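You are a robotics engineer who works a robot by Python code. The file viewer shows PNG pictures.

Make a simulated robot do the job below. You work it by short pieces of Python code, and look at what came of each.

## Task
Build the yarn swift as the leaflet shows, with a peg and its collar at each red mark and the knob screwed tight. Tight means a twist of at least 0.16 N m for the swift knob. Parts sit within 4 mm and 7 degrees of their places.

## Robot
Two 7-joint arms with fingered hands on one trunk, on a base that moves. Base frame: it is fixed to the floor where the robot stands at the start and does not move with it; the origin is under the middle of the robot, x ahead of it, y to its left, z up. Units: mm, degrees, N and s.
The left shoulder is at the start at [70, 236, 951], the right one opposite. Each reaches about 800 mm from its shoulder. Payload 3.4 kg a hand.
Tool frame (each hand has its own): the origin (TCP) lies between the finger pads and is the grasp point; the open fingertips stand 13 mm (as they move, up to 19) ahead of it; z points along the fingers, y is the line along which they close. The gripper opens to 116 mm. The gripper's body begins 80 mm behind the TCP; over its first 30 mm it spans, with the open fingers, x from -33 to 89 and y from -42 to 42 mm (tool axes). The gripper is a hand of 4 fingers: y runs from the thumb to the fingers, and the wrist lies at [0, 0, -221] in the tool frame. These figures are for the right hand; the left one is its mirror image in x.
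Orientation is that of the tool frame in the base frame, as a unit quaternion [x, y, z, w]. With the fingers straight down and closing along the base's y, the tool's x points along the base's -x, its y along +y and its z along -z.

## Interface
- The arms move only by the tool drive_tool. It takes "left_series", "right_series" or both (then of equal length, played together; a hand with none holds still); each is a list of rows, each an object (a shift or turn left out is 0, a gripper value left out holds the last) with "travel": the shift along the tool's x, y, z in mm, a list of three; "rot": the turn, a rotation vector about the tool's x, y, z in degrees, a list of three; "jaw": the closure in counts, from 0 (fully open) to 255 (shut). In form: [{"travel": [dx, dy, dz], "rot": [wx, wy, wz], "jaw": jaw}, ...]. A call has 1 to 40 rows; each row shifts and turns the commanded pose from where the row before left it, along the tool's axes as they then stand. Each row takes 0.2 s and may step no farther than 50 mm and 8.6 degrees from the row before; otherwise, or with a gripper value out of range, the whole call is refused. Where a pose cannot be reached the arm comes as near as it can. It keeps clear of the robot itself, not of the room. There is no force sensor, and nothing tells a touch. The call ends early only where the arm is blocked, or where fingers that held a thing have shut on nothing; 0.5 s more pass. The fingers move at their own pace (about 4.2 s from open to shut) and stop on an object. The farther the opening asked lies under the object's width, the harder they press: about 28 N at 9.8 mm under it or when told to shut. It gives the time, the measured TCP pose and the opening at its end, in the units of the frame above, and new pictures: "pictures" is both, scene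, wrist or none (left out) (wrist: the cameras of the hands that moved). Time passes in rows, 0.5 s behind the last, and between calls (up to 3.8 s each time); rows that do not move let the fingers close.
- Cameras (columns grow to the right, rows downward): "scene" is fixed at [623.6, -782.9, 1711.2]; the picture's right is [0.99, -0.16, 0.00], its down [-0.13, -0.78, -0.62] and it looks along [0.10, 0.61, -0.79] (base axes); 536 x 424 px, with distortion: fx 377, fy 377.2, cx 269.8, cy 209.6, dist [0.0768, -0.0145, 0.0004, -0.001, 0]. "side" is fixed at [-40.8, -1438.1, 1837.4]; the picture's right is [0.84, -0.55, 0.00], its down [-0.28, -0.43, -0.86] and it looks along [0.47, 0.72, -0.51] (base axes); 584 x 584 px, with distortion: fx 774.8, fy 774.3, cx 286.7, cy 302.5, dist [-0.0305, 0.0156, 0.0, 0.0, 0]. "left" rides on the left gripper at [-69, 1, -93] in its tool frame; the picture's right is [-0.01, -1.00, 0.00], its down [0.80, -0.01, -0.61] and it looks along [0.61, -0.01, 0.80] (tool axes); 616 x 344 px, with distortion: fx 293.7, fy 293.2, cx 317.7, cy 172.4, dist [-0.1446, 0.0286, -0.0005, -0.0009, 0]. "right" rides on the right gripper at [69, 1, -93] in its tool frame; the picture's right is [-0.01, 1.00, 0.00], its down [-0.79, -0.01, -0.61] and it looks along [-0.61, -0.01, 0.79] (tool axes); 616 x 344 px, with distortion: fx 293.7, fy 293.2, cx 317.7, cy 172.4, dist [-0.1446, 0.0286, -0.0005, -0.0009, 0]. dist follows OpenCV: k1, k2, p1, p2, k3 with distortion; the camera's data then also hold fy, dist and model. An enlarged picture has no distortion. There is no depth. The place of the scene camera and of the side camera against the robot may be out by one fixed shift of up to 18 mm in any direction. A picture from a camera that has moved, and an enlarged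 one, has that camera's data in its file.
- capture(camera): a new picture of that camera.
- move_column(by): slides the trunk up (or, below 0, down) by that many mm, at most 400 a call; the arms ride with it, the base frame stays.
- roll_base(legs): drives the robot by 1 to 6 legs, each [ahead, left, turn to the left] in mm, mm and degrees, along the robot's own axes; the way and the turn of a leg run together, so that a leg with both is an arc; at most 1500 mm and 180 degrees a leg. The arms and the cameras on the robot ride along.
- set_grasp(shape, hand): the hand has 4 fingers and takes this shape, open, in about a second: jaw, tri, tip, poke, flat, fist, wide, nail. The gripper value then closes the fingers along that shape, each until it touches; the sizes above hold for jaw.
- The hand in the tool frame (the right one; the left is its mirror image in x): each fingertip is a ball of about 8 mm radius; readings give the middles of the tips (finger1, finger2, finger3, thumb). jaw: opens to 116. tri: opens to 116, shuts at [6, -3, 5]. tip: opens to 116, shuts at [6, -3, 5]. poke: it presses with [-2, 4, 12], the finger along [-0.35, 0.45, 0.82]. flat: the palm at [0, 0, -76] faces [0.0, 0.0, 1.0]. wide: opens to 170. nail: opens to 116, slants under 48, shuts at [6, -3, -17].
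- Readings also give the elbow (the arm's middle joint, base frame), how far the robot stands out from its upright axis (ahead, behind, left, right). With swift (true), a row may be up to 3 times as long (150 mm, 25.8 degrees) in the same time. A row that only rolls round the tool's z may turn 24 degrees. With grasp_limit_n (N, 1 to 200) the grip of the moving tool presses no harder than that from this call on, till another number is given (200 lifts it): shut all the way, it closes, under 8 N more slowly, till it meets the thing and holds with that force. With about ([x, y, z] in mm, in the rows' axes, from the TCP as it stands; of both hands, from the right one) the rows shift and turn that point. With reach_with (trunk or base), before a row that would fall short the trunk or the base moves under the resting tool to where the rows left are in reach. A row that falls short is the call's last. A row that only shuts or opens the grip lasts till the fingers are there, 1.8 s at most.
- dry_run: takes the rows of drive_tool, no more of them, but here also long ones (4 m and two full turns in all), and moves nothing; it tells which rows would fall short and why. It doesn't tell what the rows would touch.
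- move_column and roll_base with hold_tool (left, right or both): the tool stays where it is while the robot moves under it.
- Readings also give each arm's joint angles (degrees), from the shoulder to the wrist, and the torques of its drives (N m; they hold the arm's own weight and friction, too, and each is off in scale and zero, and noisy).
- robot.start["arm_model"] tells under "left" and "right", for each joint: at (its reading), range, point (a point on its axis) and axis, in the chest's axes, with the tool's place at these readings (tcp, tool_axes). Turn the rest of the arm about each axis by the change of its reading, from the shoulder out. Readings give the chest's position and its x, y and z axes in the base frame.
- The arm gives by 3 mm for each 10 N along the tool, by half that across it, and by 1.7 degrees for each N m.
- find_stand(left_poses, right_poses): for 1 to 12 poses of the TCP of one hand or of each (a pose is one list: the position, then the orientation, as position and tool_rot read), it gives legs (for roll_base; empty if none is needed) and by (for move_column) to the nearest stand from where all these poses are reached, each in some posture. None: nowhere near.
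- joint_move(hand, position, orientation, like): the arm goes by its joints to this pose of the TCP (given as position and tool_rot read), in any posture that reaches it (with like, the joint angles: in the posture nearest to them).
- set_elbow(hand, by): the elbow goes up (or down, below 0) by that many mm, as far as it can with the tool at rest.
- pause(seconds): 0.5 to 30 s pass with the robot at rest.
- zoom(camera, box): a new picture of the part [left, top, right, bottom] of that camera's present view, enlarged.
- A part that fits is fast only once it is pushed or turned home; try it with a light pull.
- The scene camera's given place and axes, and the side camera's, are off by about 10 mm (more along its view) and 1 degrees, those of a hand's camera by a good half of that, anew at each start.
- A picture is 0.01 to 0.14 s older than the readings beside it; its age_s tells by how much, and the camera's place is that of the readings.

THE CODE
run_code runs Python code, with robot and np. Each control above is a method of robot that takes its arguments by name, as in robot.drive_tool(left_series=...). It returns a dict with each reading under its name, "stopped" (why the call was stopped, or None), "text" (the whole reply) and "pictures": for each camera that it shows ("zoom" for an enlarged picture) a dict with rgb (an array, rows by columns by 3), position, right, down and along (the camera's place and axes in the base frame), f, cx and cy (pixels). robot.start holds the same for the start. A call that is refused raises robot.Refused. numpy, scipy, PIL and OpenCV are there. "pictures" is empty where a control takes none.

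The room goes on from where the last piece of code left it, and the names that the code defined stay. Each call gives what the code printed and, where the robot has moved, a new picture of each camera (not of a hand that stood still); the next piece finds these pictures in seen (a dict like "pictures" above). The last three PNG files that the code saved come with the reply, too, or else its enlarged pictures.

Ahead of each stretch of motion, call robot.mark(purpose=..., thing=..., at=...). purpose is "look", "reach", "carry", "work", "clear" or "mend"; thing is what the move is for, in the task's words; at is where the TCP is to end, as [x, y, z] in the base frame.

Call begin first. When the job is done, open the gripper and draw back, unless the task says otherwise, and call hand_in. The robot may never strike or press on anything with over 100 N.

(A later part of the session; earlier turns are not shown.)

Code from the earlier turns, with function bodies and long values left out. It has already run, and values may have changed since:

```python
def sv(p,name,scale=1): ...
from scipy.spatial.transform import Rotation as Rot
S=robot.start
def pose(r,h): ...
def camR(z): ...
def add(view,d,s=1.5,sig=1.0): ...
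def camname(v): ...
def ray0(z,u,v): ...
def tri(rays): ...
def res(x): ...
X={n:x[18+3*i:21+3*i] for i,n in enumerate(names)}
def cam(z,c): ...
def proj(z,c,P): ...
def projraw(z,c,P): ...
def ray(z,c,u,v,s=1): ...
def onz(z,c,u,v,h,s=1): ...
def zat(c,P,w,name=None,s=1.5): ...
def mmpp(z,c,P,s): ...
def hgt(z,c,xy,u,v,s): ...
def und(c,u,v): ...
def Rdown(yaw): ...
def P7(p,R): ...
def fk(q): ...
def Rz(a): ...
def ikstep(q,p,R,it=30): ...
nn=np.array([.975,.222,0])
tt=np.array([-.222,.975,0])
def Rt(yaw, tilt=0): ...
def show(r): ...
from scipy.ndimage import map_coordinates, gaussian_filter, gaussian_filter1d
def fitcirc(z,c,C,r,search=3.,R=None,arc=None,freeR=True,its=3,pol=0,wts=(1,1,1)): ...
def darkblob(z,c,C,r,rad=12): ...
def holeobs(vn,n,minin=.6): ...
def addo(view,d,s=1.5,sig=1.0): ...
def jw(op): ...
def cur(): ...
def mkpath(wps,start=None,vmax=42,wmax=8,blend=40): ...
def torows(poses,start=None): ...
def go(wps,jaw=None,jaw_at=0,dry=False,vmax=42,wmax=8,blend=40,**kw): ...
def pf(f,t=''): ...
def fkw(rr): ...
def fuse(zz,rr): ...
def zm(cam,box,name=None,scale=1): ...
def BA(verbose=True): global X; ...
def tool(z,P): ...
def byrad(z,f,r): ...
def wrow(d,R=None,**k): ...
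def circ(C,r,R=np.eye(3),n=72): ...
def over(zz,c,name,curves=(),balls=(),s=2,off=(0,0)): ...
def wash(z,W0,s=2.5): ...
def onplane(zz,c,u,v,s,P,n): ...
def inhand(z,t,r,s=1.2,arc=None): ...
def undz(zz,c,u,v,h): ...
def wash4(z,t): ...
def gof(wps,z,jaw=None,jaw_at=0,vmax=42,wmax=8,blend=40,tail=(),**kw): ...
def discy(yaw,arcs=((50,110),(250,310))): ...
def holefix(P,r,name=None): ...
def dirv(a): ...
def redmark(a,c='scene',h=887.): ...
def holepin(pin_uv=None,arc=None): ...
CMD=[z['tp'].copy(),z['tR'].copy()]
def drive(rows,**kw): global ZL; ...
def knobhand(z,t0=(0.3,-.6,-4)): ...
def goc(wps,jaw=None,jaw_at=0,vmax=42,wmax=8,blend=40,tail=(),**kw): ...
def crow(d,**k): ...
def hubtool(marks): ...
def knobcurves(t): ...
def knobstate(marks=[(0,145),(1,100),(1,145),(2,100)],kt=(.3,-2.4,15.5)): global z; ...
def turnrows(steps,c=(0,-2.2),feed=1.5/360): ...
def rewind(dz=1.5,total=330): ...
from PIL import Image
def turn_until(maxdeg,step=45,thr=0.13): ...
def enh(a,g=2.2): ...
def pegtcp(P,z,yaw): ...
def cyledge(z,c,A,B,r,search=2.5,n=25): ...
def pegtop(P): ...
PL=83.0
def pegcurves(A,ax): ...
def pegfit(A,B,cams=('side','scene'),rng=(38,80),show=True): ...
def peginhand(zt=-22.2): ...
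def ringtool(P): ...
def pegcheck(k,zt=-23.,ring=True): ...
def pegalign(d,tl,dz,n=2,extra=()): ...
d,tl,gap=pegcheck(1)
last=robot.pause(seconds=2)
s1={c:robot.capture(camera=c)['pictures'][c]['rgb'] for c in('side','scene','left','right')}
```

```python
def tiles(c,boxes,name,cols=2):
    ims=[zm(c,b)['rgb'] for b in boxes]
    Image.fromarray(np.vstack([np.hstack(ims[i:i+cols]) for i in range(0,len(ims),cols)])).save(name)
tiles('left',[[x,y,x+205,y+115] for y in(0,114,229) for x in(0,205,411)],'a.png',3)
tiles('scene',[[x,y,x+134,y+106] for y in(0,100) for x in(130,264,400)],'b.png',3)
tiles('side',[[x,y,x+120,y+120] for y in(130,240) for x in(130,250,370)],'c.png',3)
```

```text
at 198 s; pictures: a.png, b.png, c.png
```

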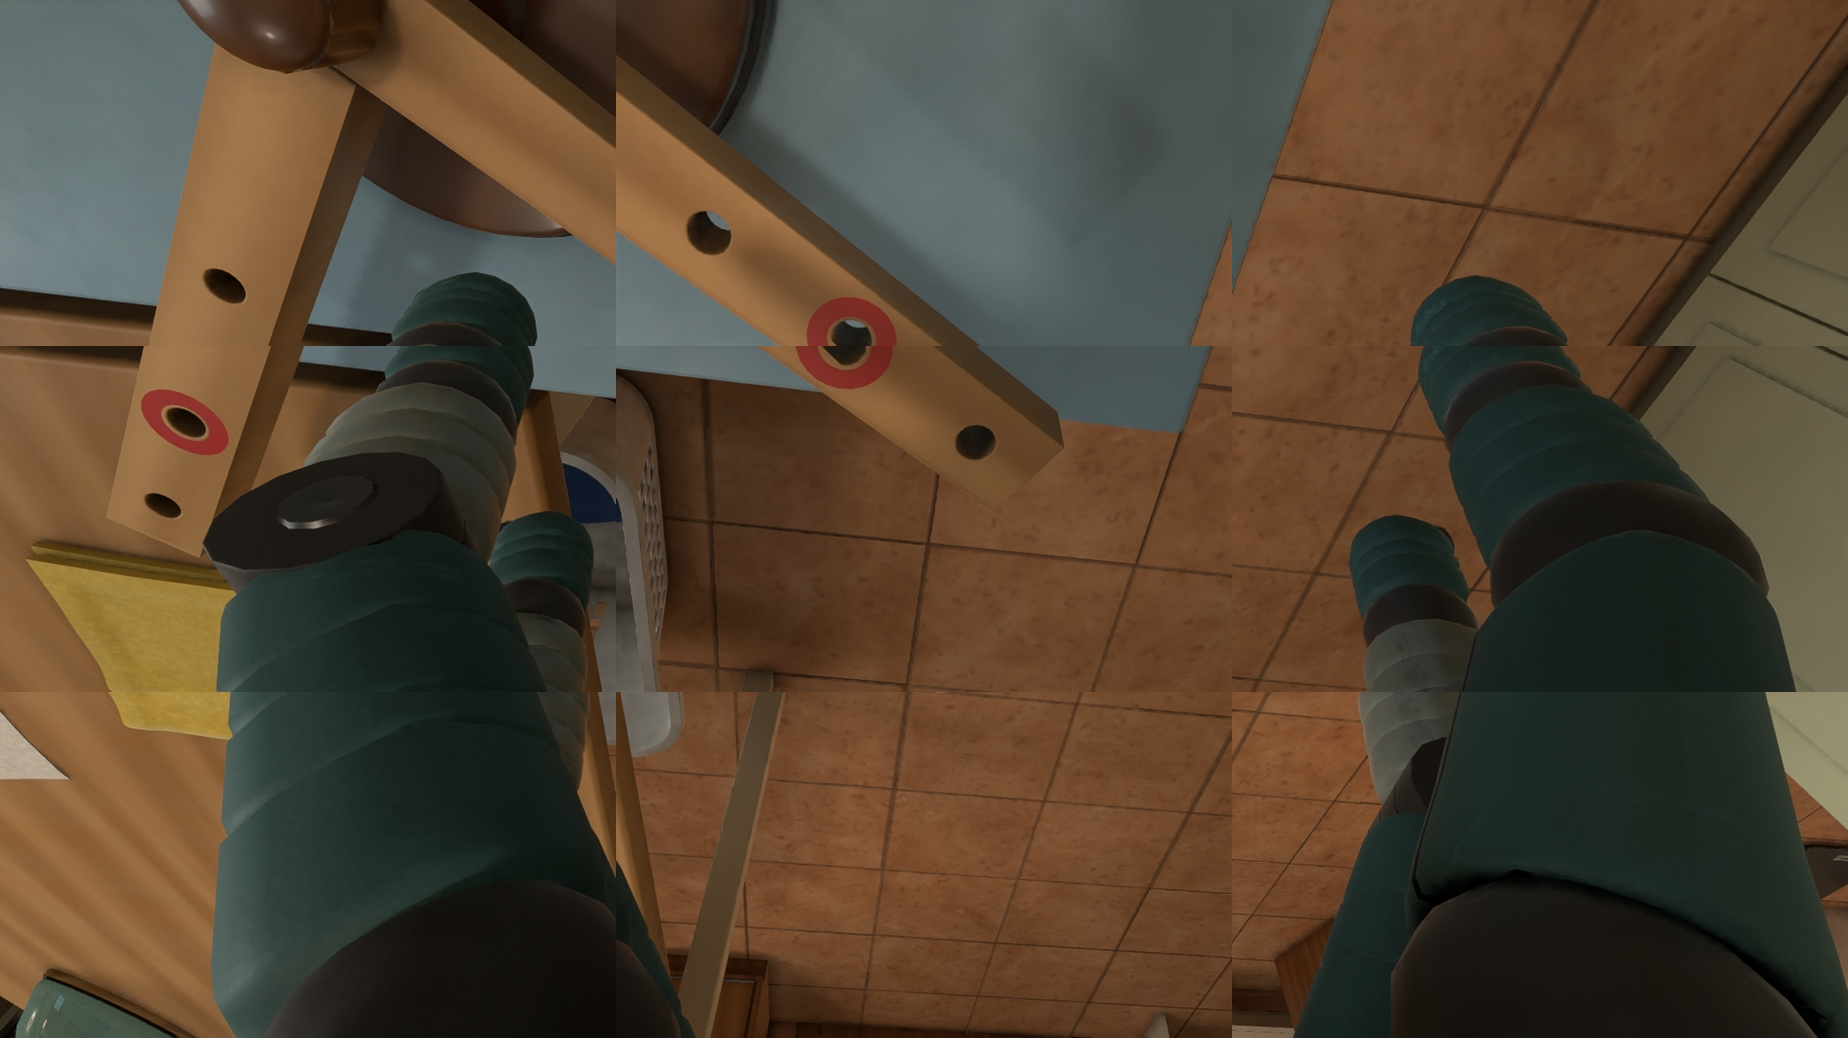

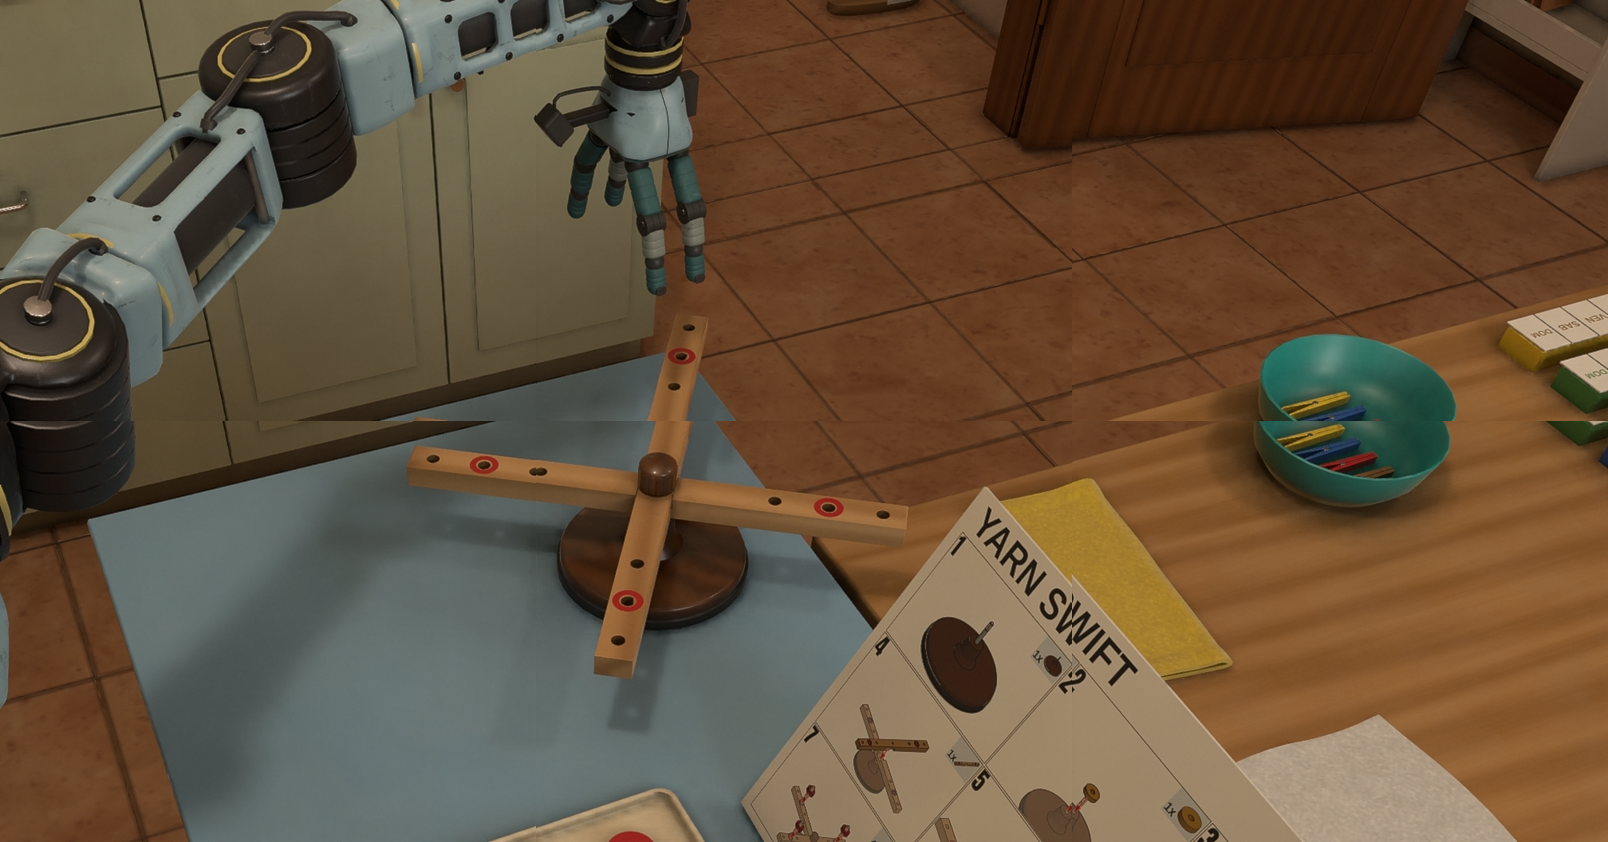

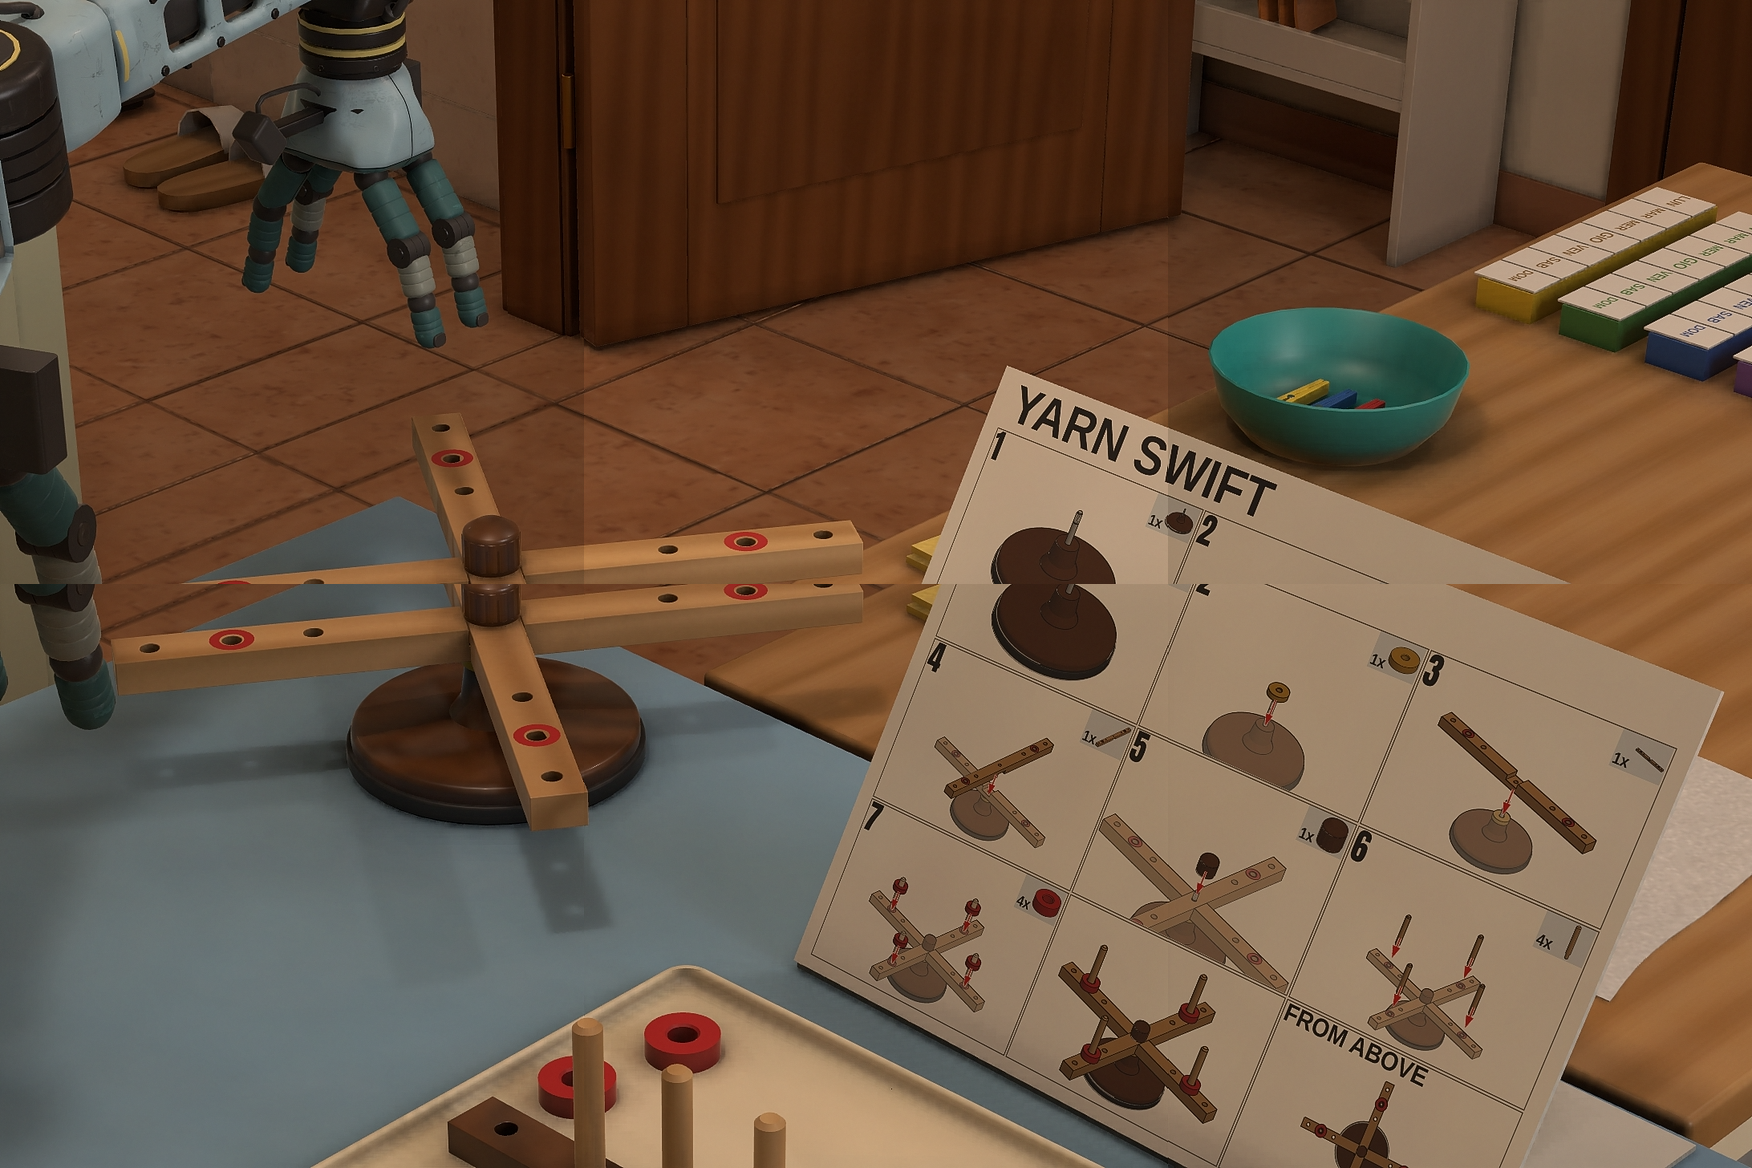

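```python
T=np.array([895,355,1200.])+221*Rt(20,45)[:,2]
robot.mark(purpose='look',thing='fallen peg',at=[float(a) for a in T])
rows=turnrows([12]+[24]*6+[12],c=(0,0),feed=0);st=(CMD[0].copy(),CMD[1]@Rz(168))
rows+=torows(mkpath([(T,Rt(20,45))],start=st),start=st)
txt=robot.dry_run(left_series=rows)['text'];print(txt[:300])
if txt.startswith('every'):
    drive(rows)
    sv(robot.capture(camera='left')['pictures']['left'],'a.png',2.5)
```

```text
every row is in reach
left fingertips at the last pose, as now bent (base frame): [[1036.0, 477.0, 1053.0], [1010.0, 468.0, 1027.0], [1055.0, 344.0, 1027.0], [1081.0, 353.0, 1053.0]]
stop None t 201.6 p [1044.   410.2 1042. ] yaw 20.13 z [0.6593, 0.2442, -0.7111] open 115.7 
  q [82.1, 111.9, -75.9, 42.6, -96.1, 52.0, -85.7] tau [-1.38, 0.81, 3.54, -0.44, -0.19, -0.49, 0.0]
   ["left joints allow a turn about the tool's z of: [80.0, -260.0]"]
  fused [1043.29  409.22 1041.16] minus cmd [ 1.44  0.78 -2.56] [0.01 0.4  0.14]
at 202 s; pictures: scene, left, side, a.png
```

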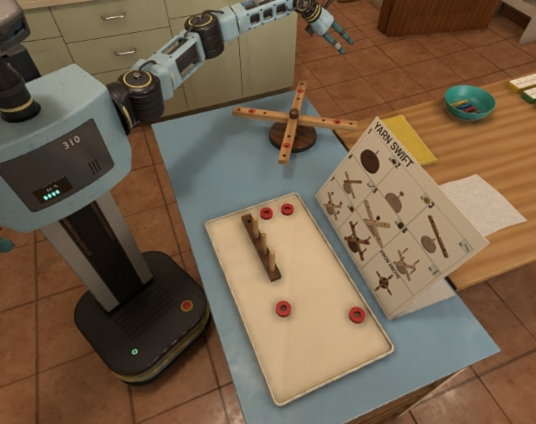

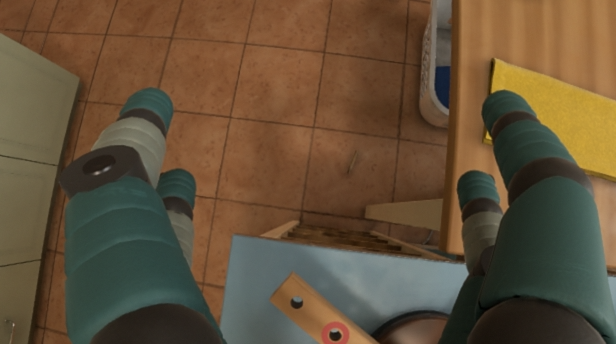

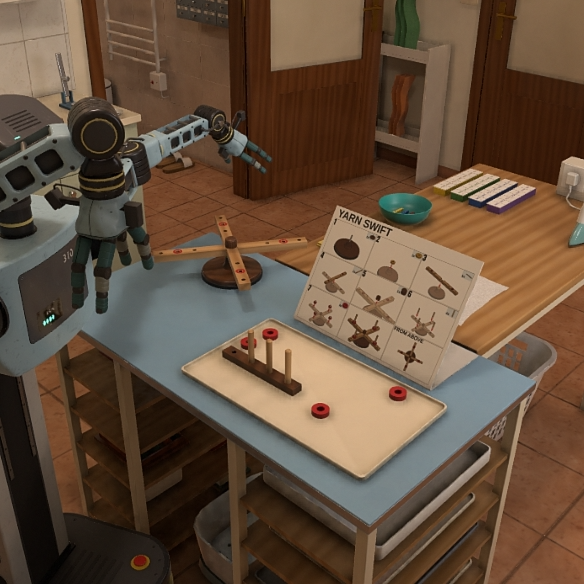

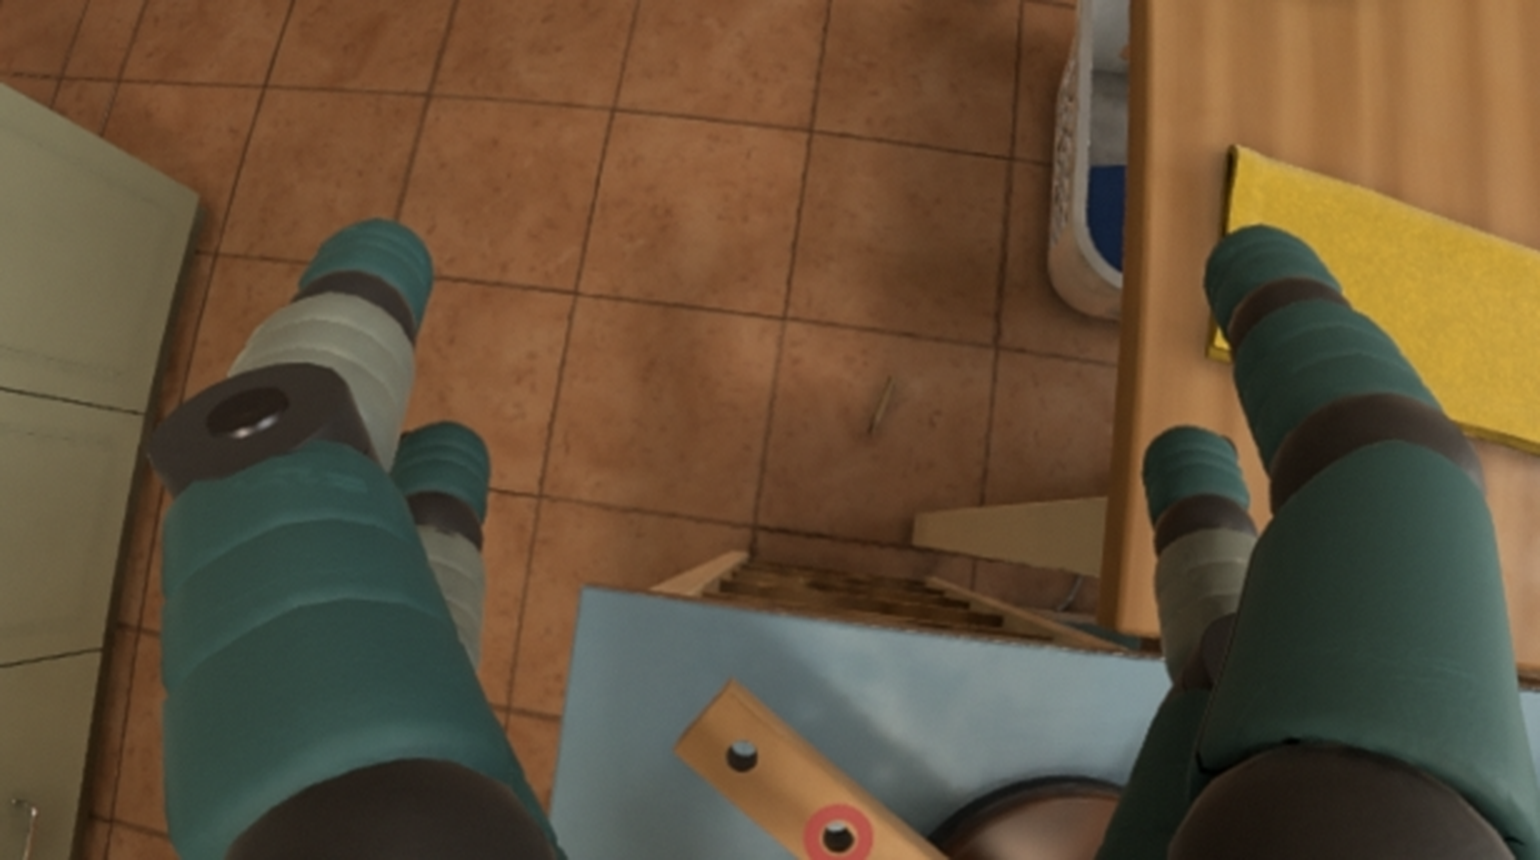

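```python
zf=zm('left',[300,134,405,193],'a.png',1.5)
zall=zm('left',[0,0,616,344],'b.png',2.5)
print(last['text'])
print(robot.start['arm_model'])
zsc=zm('scene',[0,0,536,424],'c.png',2.5)
```

```text
time_s: 201.6
left_position: [1044.0, 410.2, 1042.0]
left_tool_rot: [-0.161, 0.911, 0.068, 0.374]
left_opening: 115.7
left_shape: jaw
left_fingertips: [[-19.6, 65.9, 4.5], [18.3, 65.5, 3.8], [19.3, -66.4, 4.3], [-19.1, -65.8, 5.0]]
left_joint angles: [82.1, 111.9, -75.9, 42.6, -96.1, 52.0, -85.7]
left_joint torques: [-1.38, 0.81, 3.54, -0.44, -0.19, -0.49, 0.0]
left_elbow: [611.2, 239.2, 1166.8]
right_position: [287.0, -504.2, 1296.0]
right_tool_rot: [0.443, 0.897, 0.0, 0.0]
right_opening: 115.6
right_shape: jaw
right_fingertips: [[19.2, 66.2, 4.5], [-18.4, 65.2, 5.0], [-18.8, -66.0, 5.2], [18.7, -65.3, 5.5]]
right_joint angles: [-18.9, 146.2, 56.2, 78.3, -38.0, 114.2, 128.4]
right_joint torques: [8.17, 2.73, 3.04, -3.69, 0.06, -0.03, -0.02]
right_elbow: [29.6, -419.6, 1368.0]
left joints allow a turn about the tool's z of: [80.0, -260.0]
trunk travel left (down, up): [-656.0, 284.0]
robot x, y, heading: [221.9, -67.4, -52.2]
stands out: [435.0, 263.0, 991.0, 444.0]
chest position: [223.7, -66.3, 1148.4]
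chest axes: [[0.6097, -0.7926, -0.0009], [0.7926, 0.6097, -0.0016], [0.0018, 0.0003, 1.0]]
{'left': {'at': [130.43, 0.41, -111.47, 29.91, -51.73, 115.09, -59.63], 'range': [[-66.0, 170.0], [-23.0, 147.0], [-147.0, 147.0], [2.0, 144.0], [-164.0, 164.0], [-115.0, 115.0], [-172.0, 172.0]], 'point': [[67.5, 169.8, 0.2], [67.5, 236.7, 0.1], [129.8, 237.3, 53.5], [282.2, 212.1, 170.2], [362.7, 190.9, 227.8], [523.6, 96.5, 316.1], [523.8, 96.4, 261.1]], 'axis': [[0.0, -1.0, 0.0007], [-0.6505, 0.0005, 0.7595], [-0.7595, -0.0075, -0.6505], [0.6034, 0.3655, -0.7087], [-0.7795, 0.4576, -0.4277], [0.5056, 0.8628, 0.0015], [-0.0042, 0.0007, 1.0]], 'slides': [False, False, False, False, False, False, False], 'tcp': [524.5, 96.3, 94.7], 'tool_axes': [[-1.0, 0.0, -0.0042], [0.0, 1.0, -0.0007], [0.0042, -0.0007, -1.0]]}, 'right': {'at': [-18.1, 146.52, 55.22, 78.62, -37.41, 113.71, 128.08], 'range': [[-66.0, 170.0], [-23.0, 147.0], [-147.0, 147.0], [2.0, 144.0], [-164.0, 164.0], [-115.0, 115.0], [-172.0, 172.0]], 'point': [[67.5, -168.6, 0.4], [67.5, -235.5, 0.4], [88.6, -280.7, 65.6], [157.4, -366.6, 224.8], [230.6, -331.3, 285.2], [379.1, -215.1, 369.1], [379.4, -215.1, 314.1]], 'axis': [[0.0, -1.0, 0.0007], [-0.9513, 0.0002, 0.3081], [0.257, -0.5512, 0.7938], [-0.6844, 0.4761, 0.5522], [0.7196, 0.5629, 0.4065], [-0.6149, 0.7886, -0.0035], [0.006, 0.0002, -1.0]], 'slides': [False, False, False, False, False, False, False], 'tcp': [380.4, -215.0, 147.7], 'tool_axes': [[-1.0, 0.0023, -0.006], [0.0023, 1.0, 0.0002], [0.006, 0.0002, -1.0]]}}
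at 202 s; pictures: a.png, b.png, c.png
```

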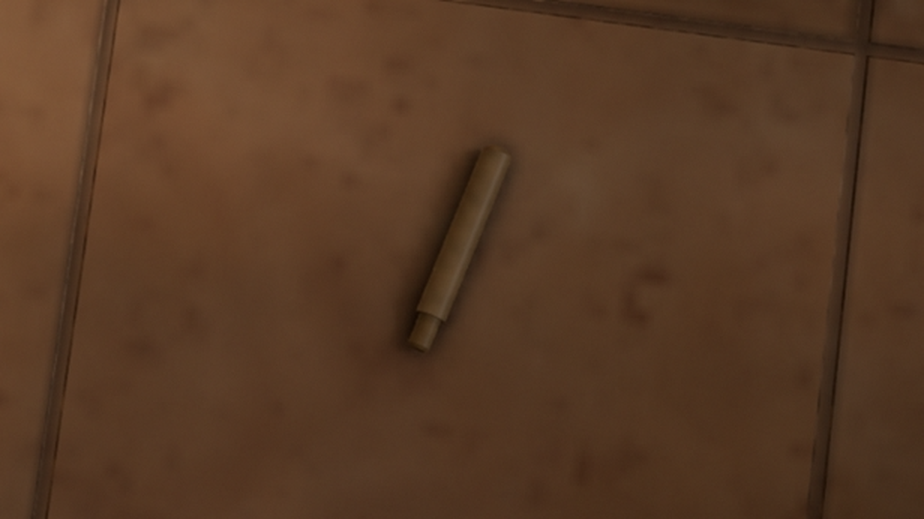

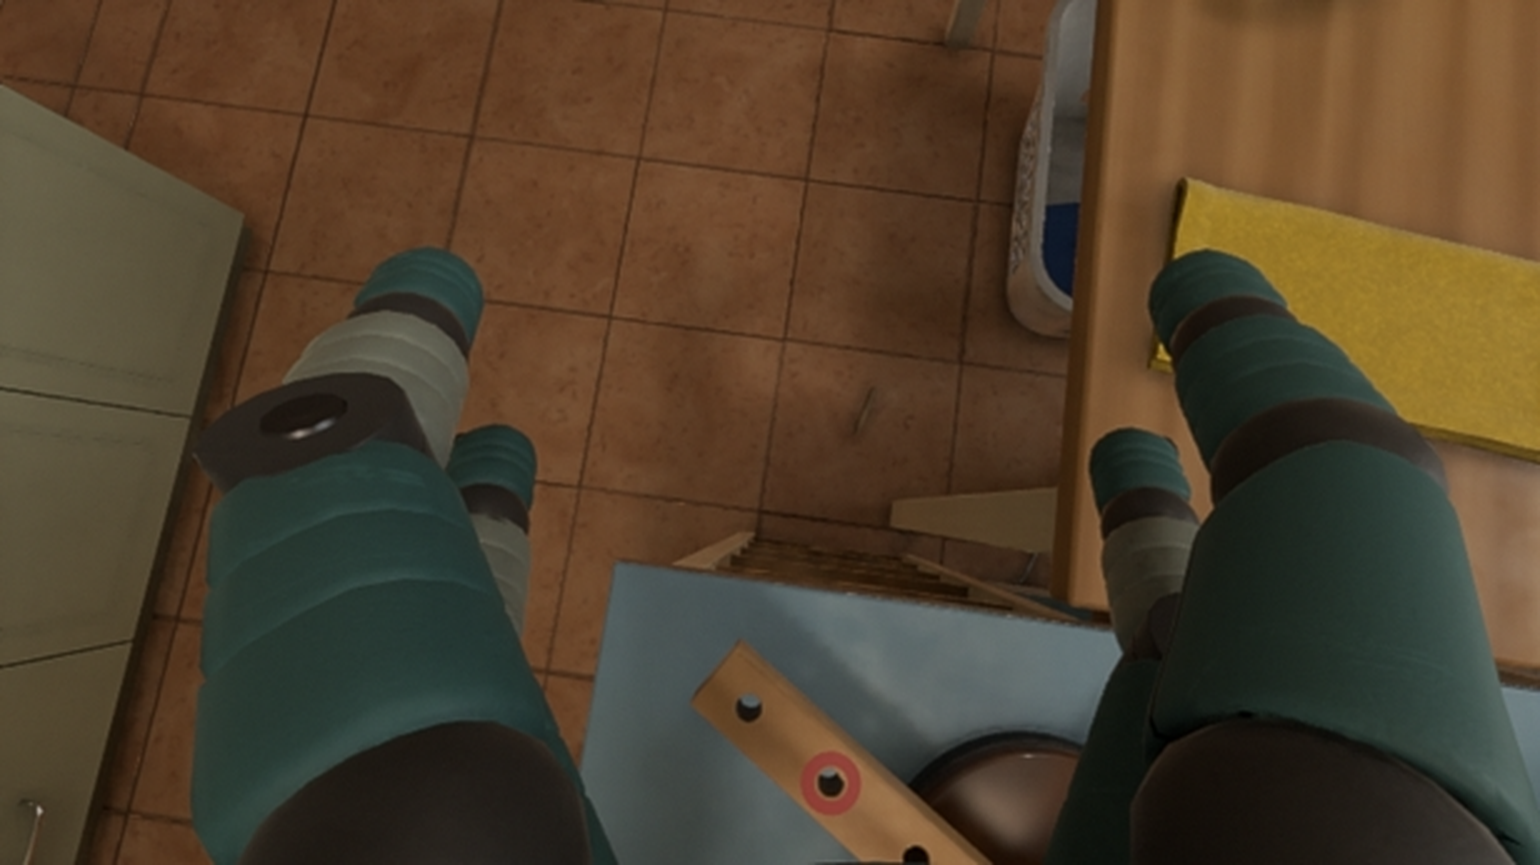

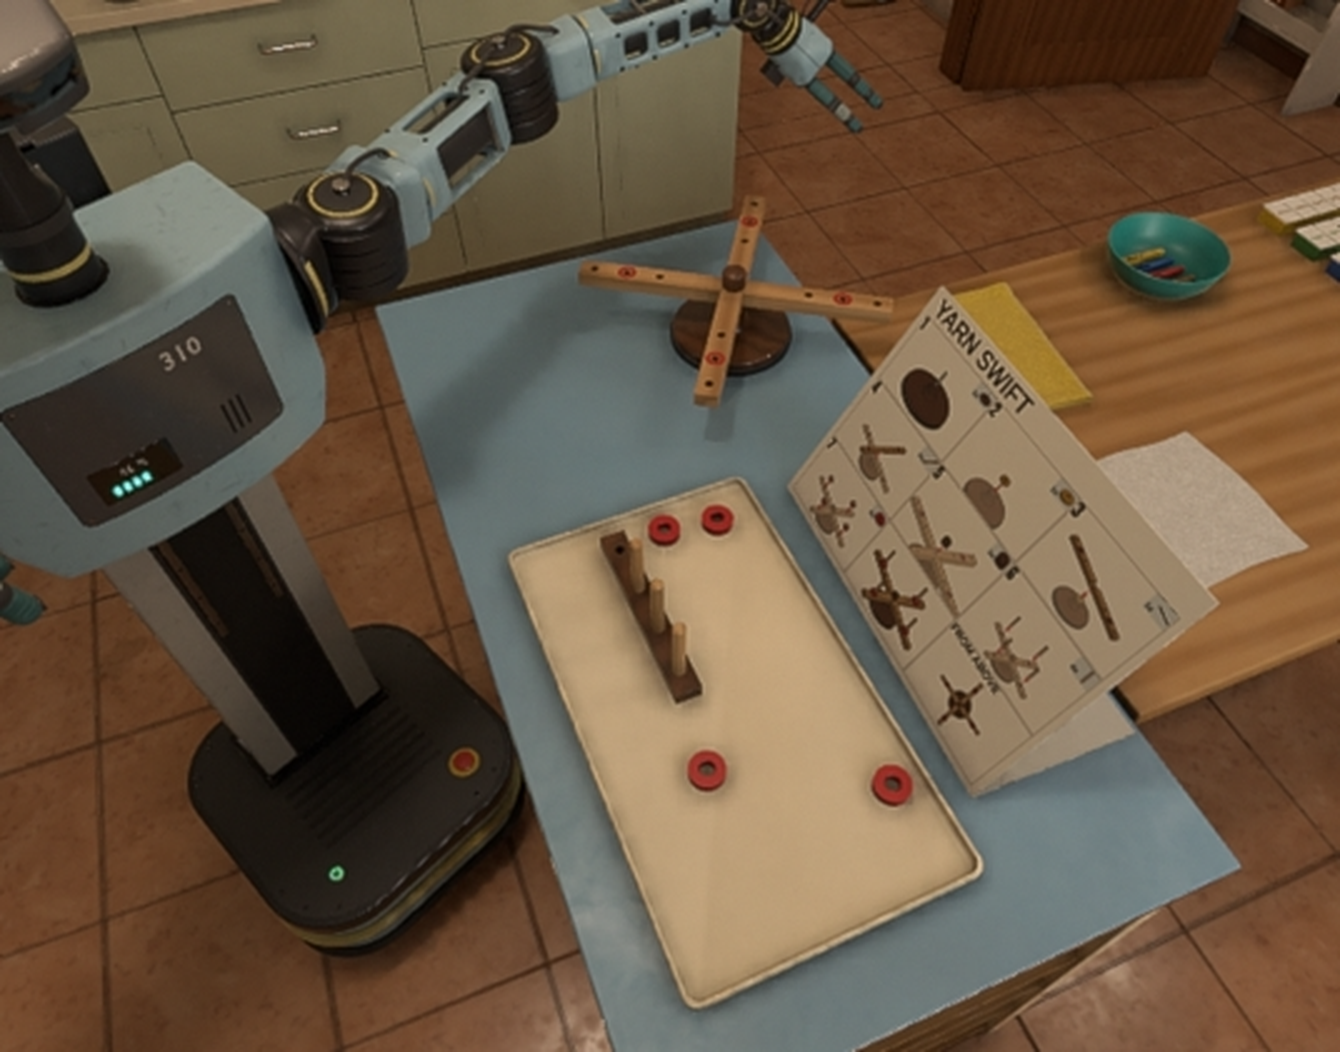

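```python
def nt(P): return np.round([P[:2]@np.array(nn)[:2],P[:2]@np.array(tt)[:2],P[2]],0)
FP_top=onz(zf,'left',497,148,7,1.5);FP_tip=onz(zf,'left',418,350,7,1.5)
print('peg top',FP_top,'tip',FP_tip,np.linalg.norm(FP_top-FP_tip),nt(FP_top),nt(FP_tip))
for n_,(u,v,h) in dict(blue_corner=(616,563,800),blue_edge=(1110,630,800),blue_end=(583,790,800),shelf_leg=(753,535,0),wood_leg=(892,515,0),wood_leg2=(958,45,0),wood_corner=(1055,595,790),wood_edge=(1100,10,790),basket=(1010,300,0),cab_foot1=(250,215,0),cab_foot2=(150,640,0),cab_door1=(243,214,100),cab_door2=(133,640,100)).items():
    P=onz(zall,'left',u,v,h,2.5);print(n_,np.round(P),nt(P))
for n_,(u,v,h) in dict(blue_c1=(376,308,800),blue_c2=(750,215,800),cab_foot=(735,214,0),cab_foot2=(340,312,0),cab_door=(733,208,100),cab_top=(200,12,900),door=(965,88,0),door2=(1205,76,0),frame=(940,72,0),basefl=(400,625,250),basefr=(190,770,250),baseff=(320,935,250),basefx=(522,770,250)).items():
    P=onz(zsc,'scene',u,v,h,2.5);print(n_,np.round(P),nt(P))
print(robot.start['text'] if 'text' in robot.start else robot.start.keys())
q=Rot.from_matrix(Rt(0)).as_quat()
print(robot.find_stand(left_poses=[[*((FP_top+FP_tip)/2),*q]])['text'])
```

```text
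peg top [1295.74  338.6     7.  ] tip [1195.52  341.04    7.  ] 100.24552824181367 [1339.   42.    7.] [1241.   67.    7.]
blue_corner [960. 490. 800.] [1045.  265.  800.]
blue_edge [1023.  215.  800.] [1045.  -17.  800.]
blue_end [842. 461. 800.] [923. 262. 800.]
shelf_leg [952. 458.   0.] [1030.  236.    0.]
wood_leg [1079.  226.    0.] [1102.  -20.    0.]
wood_leg2 [2047.  418.    0.] [2089.  -47.    0.]
wood_corner [1031.  246.  790.] [1060.   11.  790.]
wood_edge [1402.  331.  790.] [1440.   11.  790.]
basket [1559.  146.    0.] [1552. -204.    0.]
cab_foot1 [1192. 1632.    0.] [1525. 1327.    0.]
cab_foot2 [ 387. 1429.    0.] [ 694. 1308.    0.]
cab_door1 [1175. 1538.  100.] [1487. 1239.  100.]
cab_door2 [ 432. 1367.  100.] [ 725. 1237.  100.]
blue_c1 [380. 358. 800.] [450. 265. 800.]
blue_c2 [959. 495. 800.] [1045.  270.  800.]
cab_foot [1208. 1651.    0.] [1544. 1341.    0.]
cab_foot2 [  60. 1377.    0.] [ 364. 1329.    0.]
cab_door [1174. 1536.  100.] [1485. 1237.  100.]
cab_top [  67. 1118.  900.] [ 314. 1075.  900.]
door [2145. 2254.    0.] [2592. 1722.    0.]
door2 [3012. 2201.   -0.] [3425. 1477.   -0.]
frame [2096. 2375.    0.] [2571. 1851.    0.]
basefl [295. 176. 250.] [326. 106. 250.]
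basefr [-32. -46. 250.] [-41. -38. 250.]
baseff [ 190. -335.  250.] [ 111. -368.  250.]
basefx [ 491. -130.  250.] [ 450. -236.  250.]
time_s: 0.0
left_position: [529.2, 95.1, 1043.3]
left_tool_rot: [0.0, 1.0, -0.001, -0.001]
left_opening: 115.9
left_shape: jaw
left_fingertips: [[-18.5, 66.0, 4.6], [18.7, 66.0, 5.1], [19.4, -66.6, 4.8], [-18.5, -65.8, 5.4]]
left_joint angles: [130.4, 0.4, -111.5, 29.9, -51.7, 115.1, -59.6]
left_joint torques: [17.42, 1.11, 1.66, -2.55, -0.18, 0.18, 0.03]
left_elbow: [286.3, 209.4, 1120.4]
right_position: [385.9, -216.9, 1097.1]
right_tool_rot: [0.0, 1.0, 0.001, 0.0]
right_opening: 115.6
right_shape: jaw
right_fingertips: [[19.2, 66.2, 4.5], [-18.4, 65.2, 5.0], [-18.8, -66.0, 5.2], [18.7, -65.3, 5.5]]
right_joint angles: [-18.1, 146.5, 55.2, 78.6, -37.4, 113.7, 128.1]
right_joint torques: [8.08, 2.7, 3.09, -3.79, 0.05, -0.05, -0.01]
right_elbow: [159.5, -364.7, 1177.2]
trunk travel left (down, up): [-458.0, 482.0]
robot x, y, heading: [0.6, -0.4, -0.3]
stands out: [626.0, 263.0, 297.0, 445.0]
chest position: [1.8, -1.5, 951.1]
chest axes: [[1.0, 0.0, -0.0026], [0.0, 1.0, 0.0007], [0.0026, -0.0007, 1.0]]
legs: [[-225.0, 1125.0, 0.0], [0.0, 0.0, -60.0]]
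by: -600.0
at 202 s; pictures: scene, side
```

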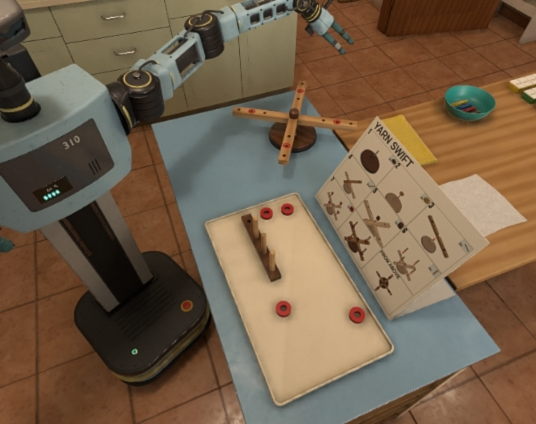

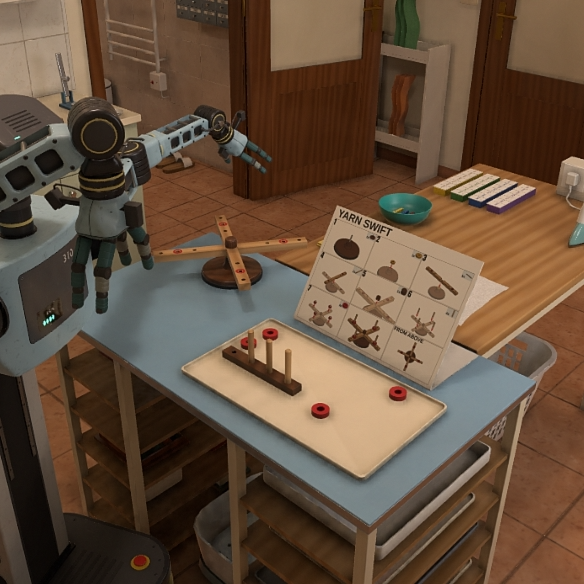

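```python
YP=-45.
T=pegtcp(X['P2'],838,YP)-np.array([-1.2,.6,-2.])
robot.mark(purpose='reach',thing='peg',at=[float(a) for a in T])
last=robot.set_grasp(shape='nail',hand='left');print(last['left_fingertips'])
goc([(np.array([830,160,1005.]),Rt(-10,5)),(np.r_[T[:2],960],Rt(YP)),(T,Rt(YP))],jaw=jw(30),blend=40)
z=zm('left',[200,0,460,344],'a.png',1.5)
zs=zat('side',X['P2']+[0,0,-25],70,'b.png',2)
zr=zat('right',X['P2']+[0,0,-25],130,'c.png',2)
```

```text
[[-19.6, 65.9, 4.5], [18.3, 65.5, 3.8], [19.3, -66.4, 4.3], [-19.1, -65.8, 5.0]]
stop None t 207.4 p [ 673.3 -182.2  839.2] yaw -44.92 z [0.0015, 0.0037, -1.0] open 29.6 
  q [58.1, 76.9, -73.9, 126.2, -104.6, 82.2, -33.3] tau [8.62, 2.18, 4.64, 0.14, -0.29, 0.12, 0.06]
   ["left joints allow a turn about the tool's z of: [140.0, -200.0]"]
  fused [ 673.43 -182.28  838.93] minus cmd [-1.1   3.12 -1.07] [ 0.23 -0.04  0.06]
22 [[-18.4, 23.5, -15.8], [18.9, 22.3, -17.1], [18.8, -23.4, -18.0], [-18.5, -23.6, -17.0]]
at 207 s; pictures: scene, left, side, a.png, b.png, c.png
```

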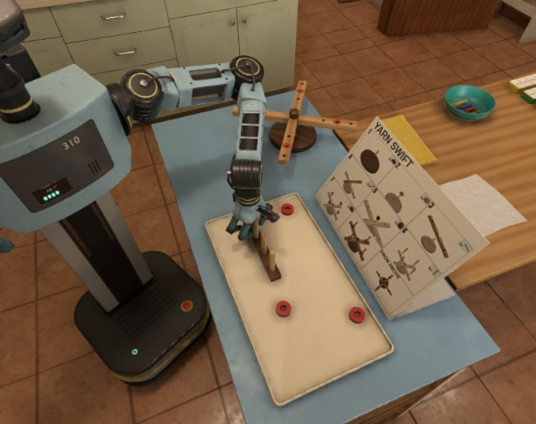

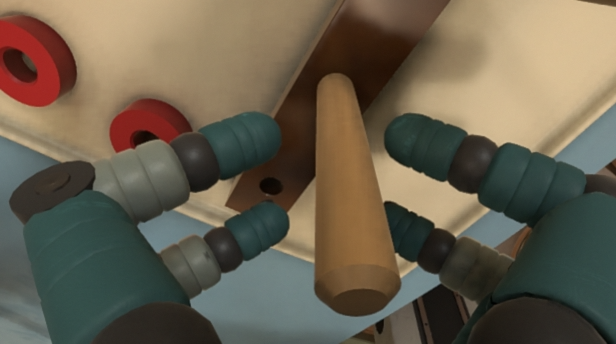

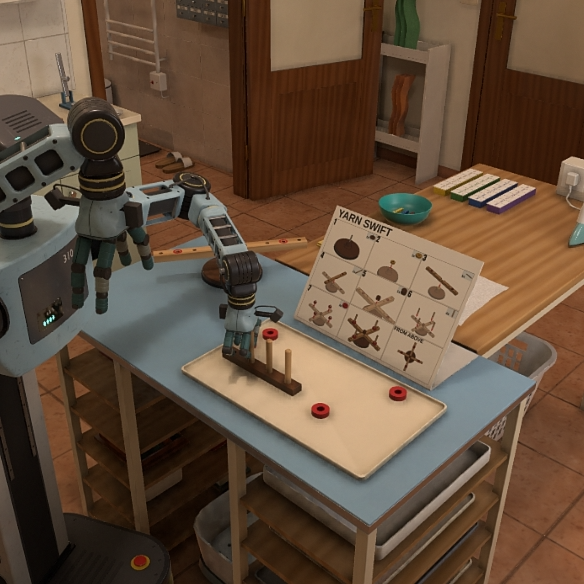

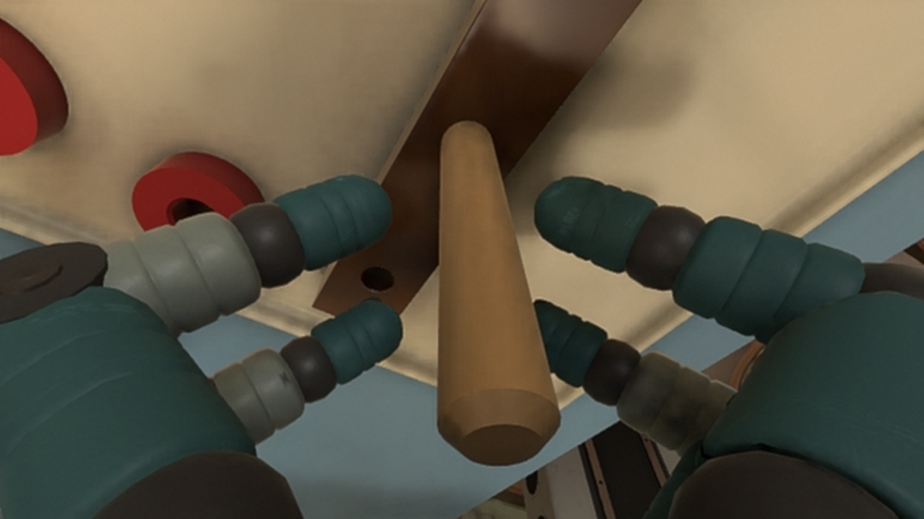

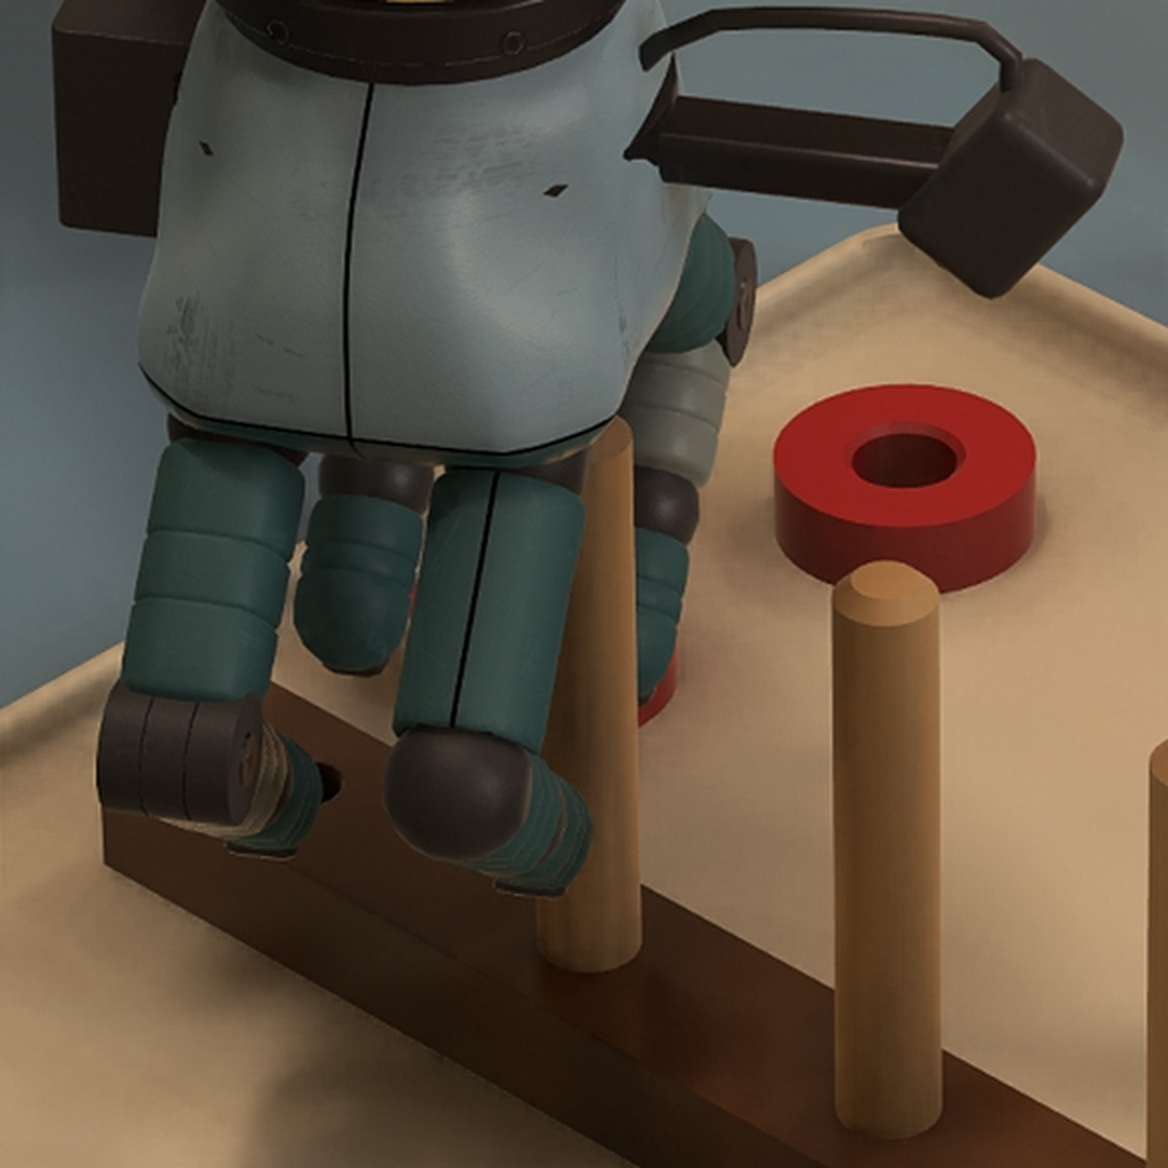

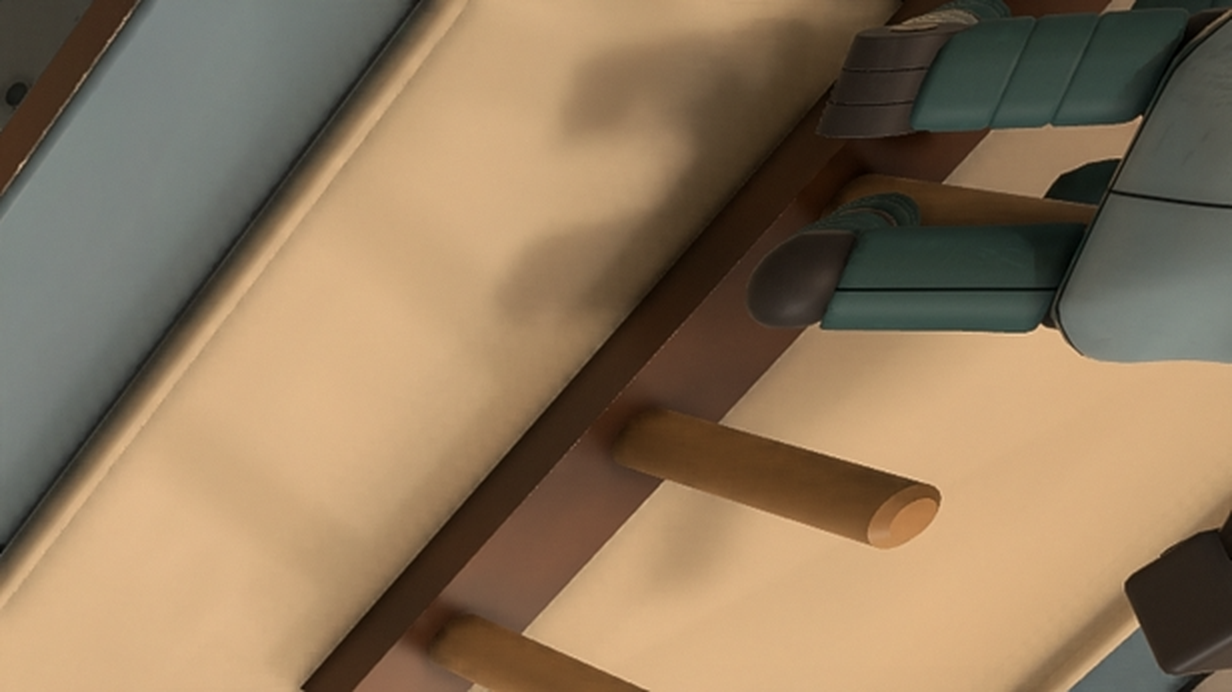

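```python
def deeppeg(t0,name='a.png'):
    """peg in tool frame from the hand camera: top chamfer circle and shoulder arc"""
    w=lambda t:ZL['tp']+ZL['tR']@np.array(t,float);t0=np.array(t0,float)
    z=zm('left',[150,20,520,344]);e=cyledge(z,'left',w(t0+[0,0,5]),w(t0+[0,0,78]),7,2.5,n=40)
    a=tool(z,e['A']);b=tool(z,e['B'])
    z1=zat('left',w(t0),200);f=fitcirc(z1,'left',w([t0[0],a[1],t0[2]+2.5]),7,2.,R=z['tR'],arc=[(-25,25),(155,205),(60,120),(240,300)]);ch=tool(z1,byrad(z1,f,7.0))
    z2=zat('left',w(t0+[0,0,PL]),110);g=fitcirc(z2,'left',w([t0[0],b[1],t0[2]+PL]),7,2.,R=z['tR'],arc=[(110,250)],freeR=False)
    print('sil y %.2f..%.2f r %.2f inl %.2f'%(a[1],b[1],e['r'],e['inl']),'| chamfer',tool(z1,f['C']),'r %.2f inl %.2f'%(f['r'],f['inl']),'by rad',ch,'| shoulder',tool(z2,g['C']),'inl %.2f'%g['inl'])
    over(z1,'left','t1.png',[circ(f['C'],f['r'],z['tR'])],s=1.2);over(z2,'left','t2.png',[circ(g['C'],7,z['tR'])],s=1.2)
    i=np.hstack([np.array(Image.open('t1.png')),np.array(Image.open('t2.png'))]);os.remove('t1.png');os.remove('t2.png');Image.fromarray(i).save(name)
    return ch,tool(z2,g['C'])
import os
t0=tool(ZL,X['P2']);print(t0)
ch,sh=deeppeg(t0)
```

```text
[-20.55  -1.65 -66.86]
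sil y -1.78..-1.96 r 7.09 inl 0.96 | chamfer [-19.11  -1.98 -64.36] r 7.35 inl 0.64 by rad [-21.2   -1.65 -65.62] | shoulder [-20.48  -2.12  16.14] inl 1.00
at 207 s; pictures: a.png
```

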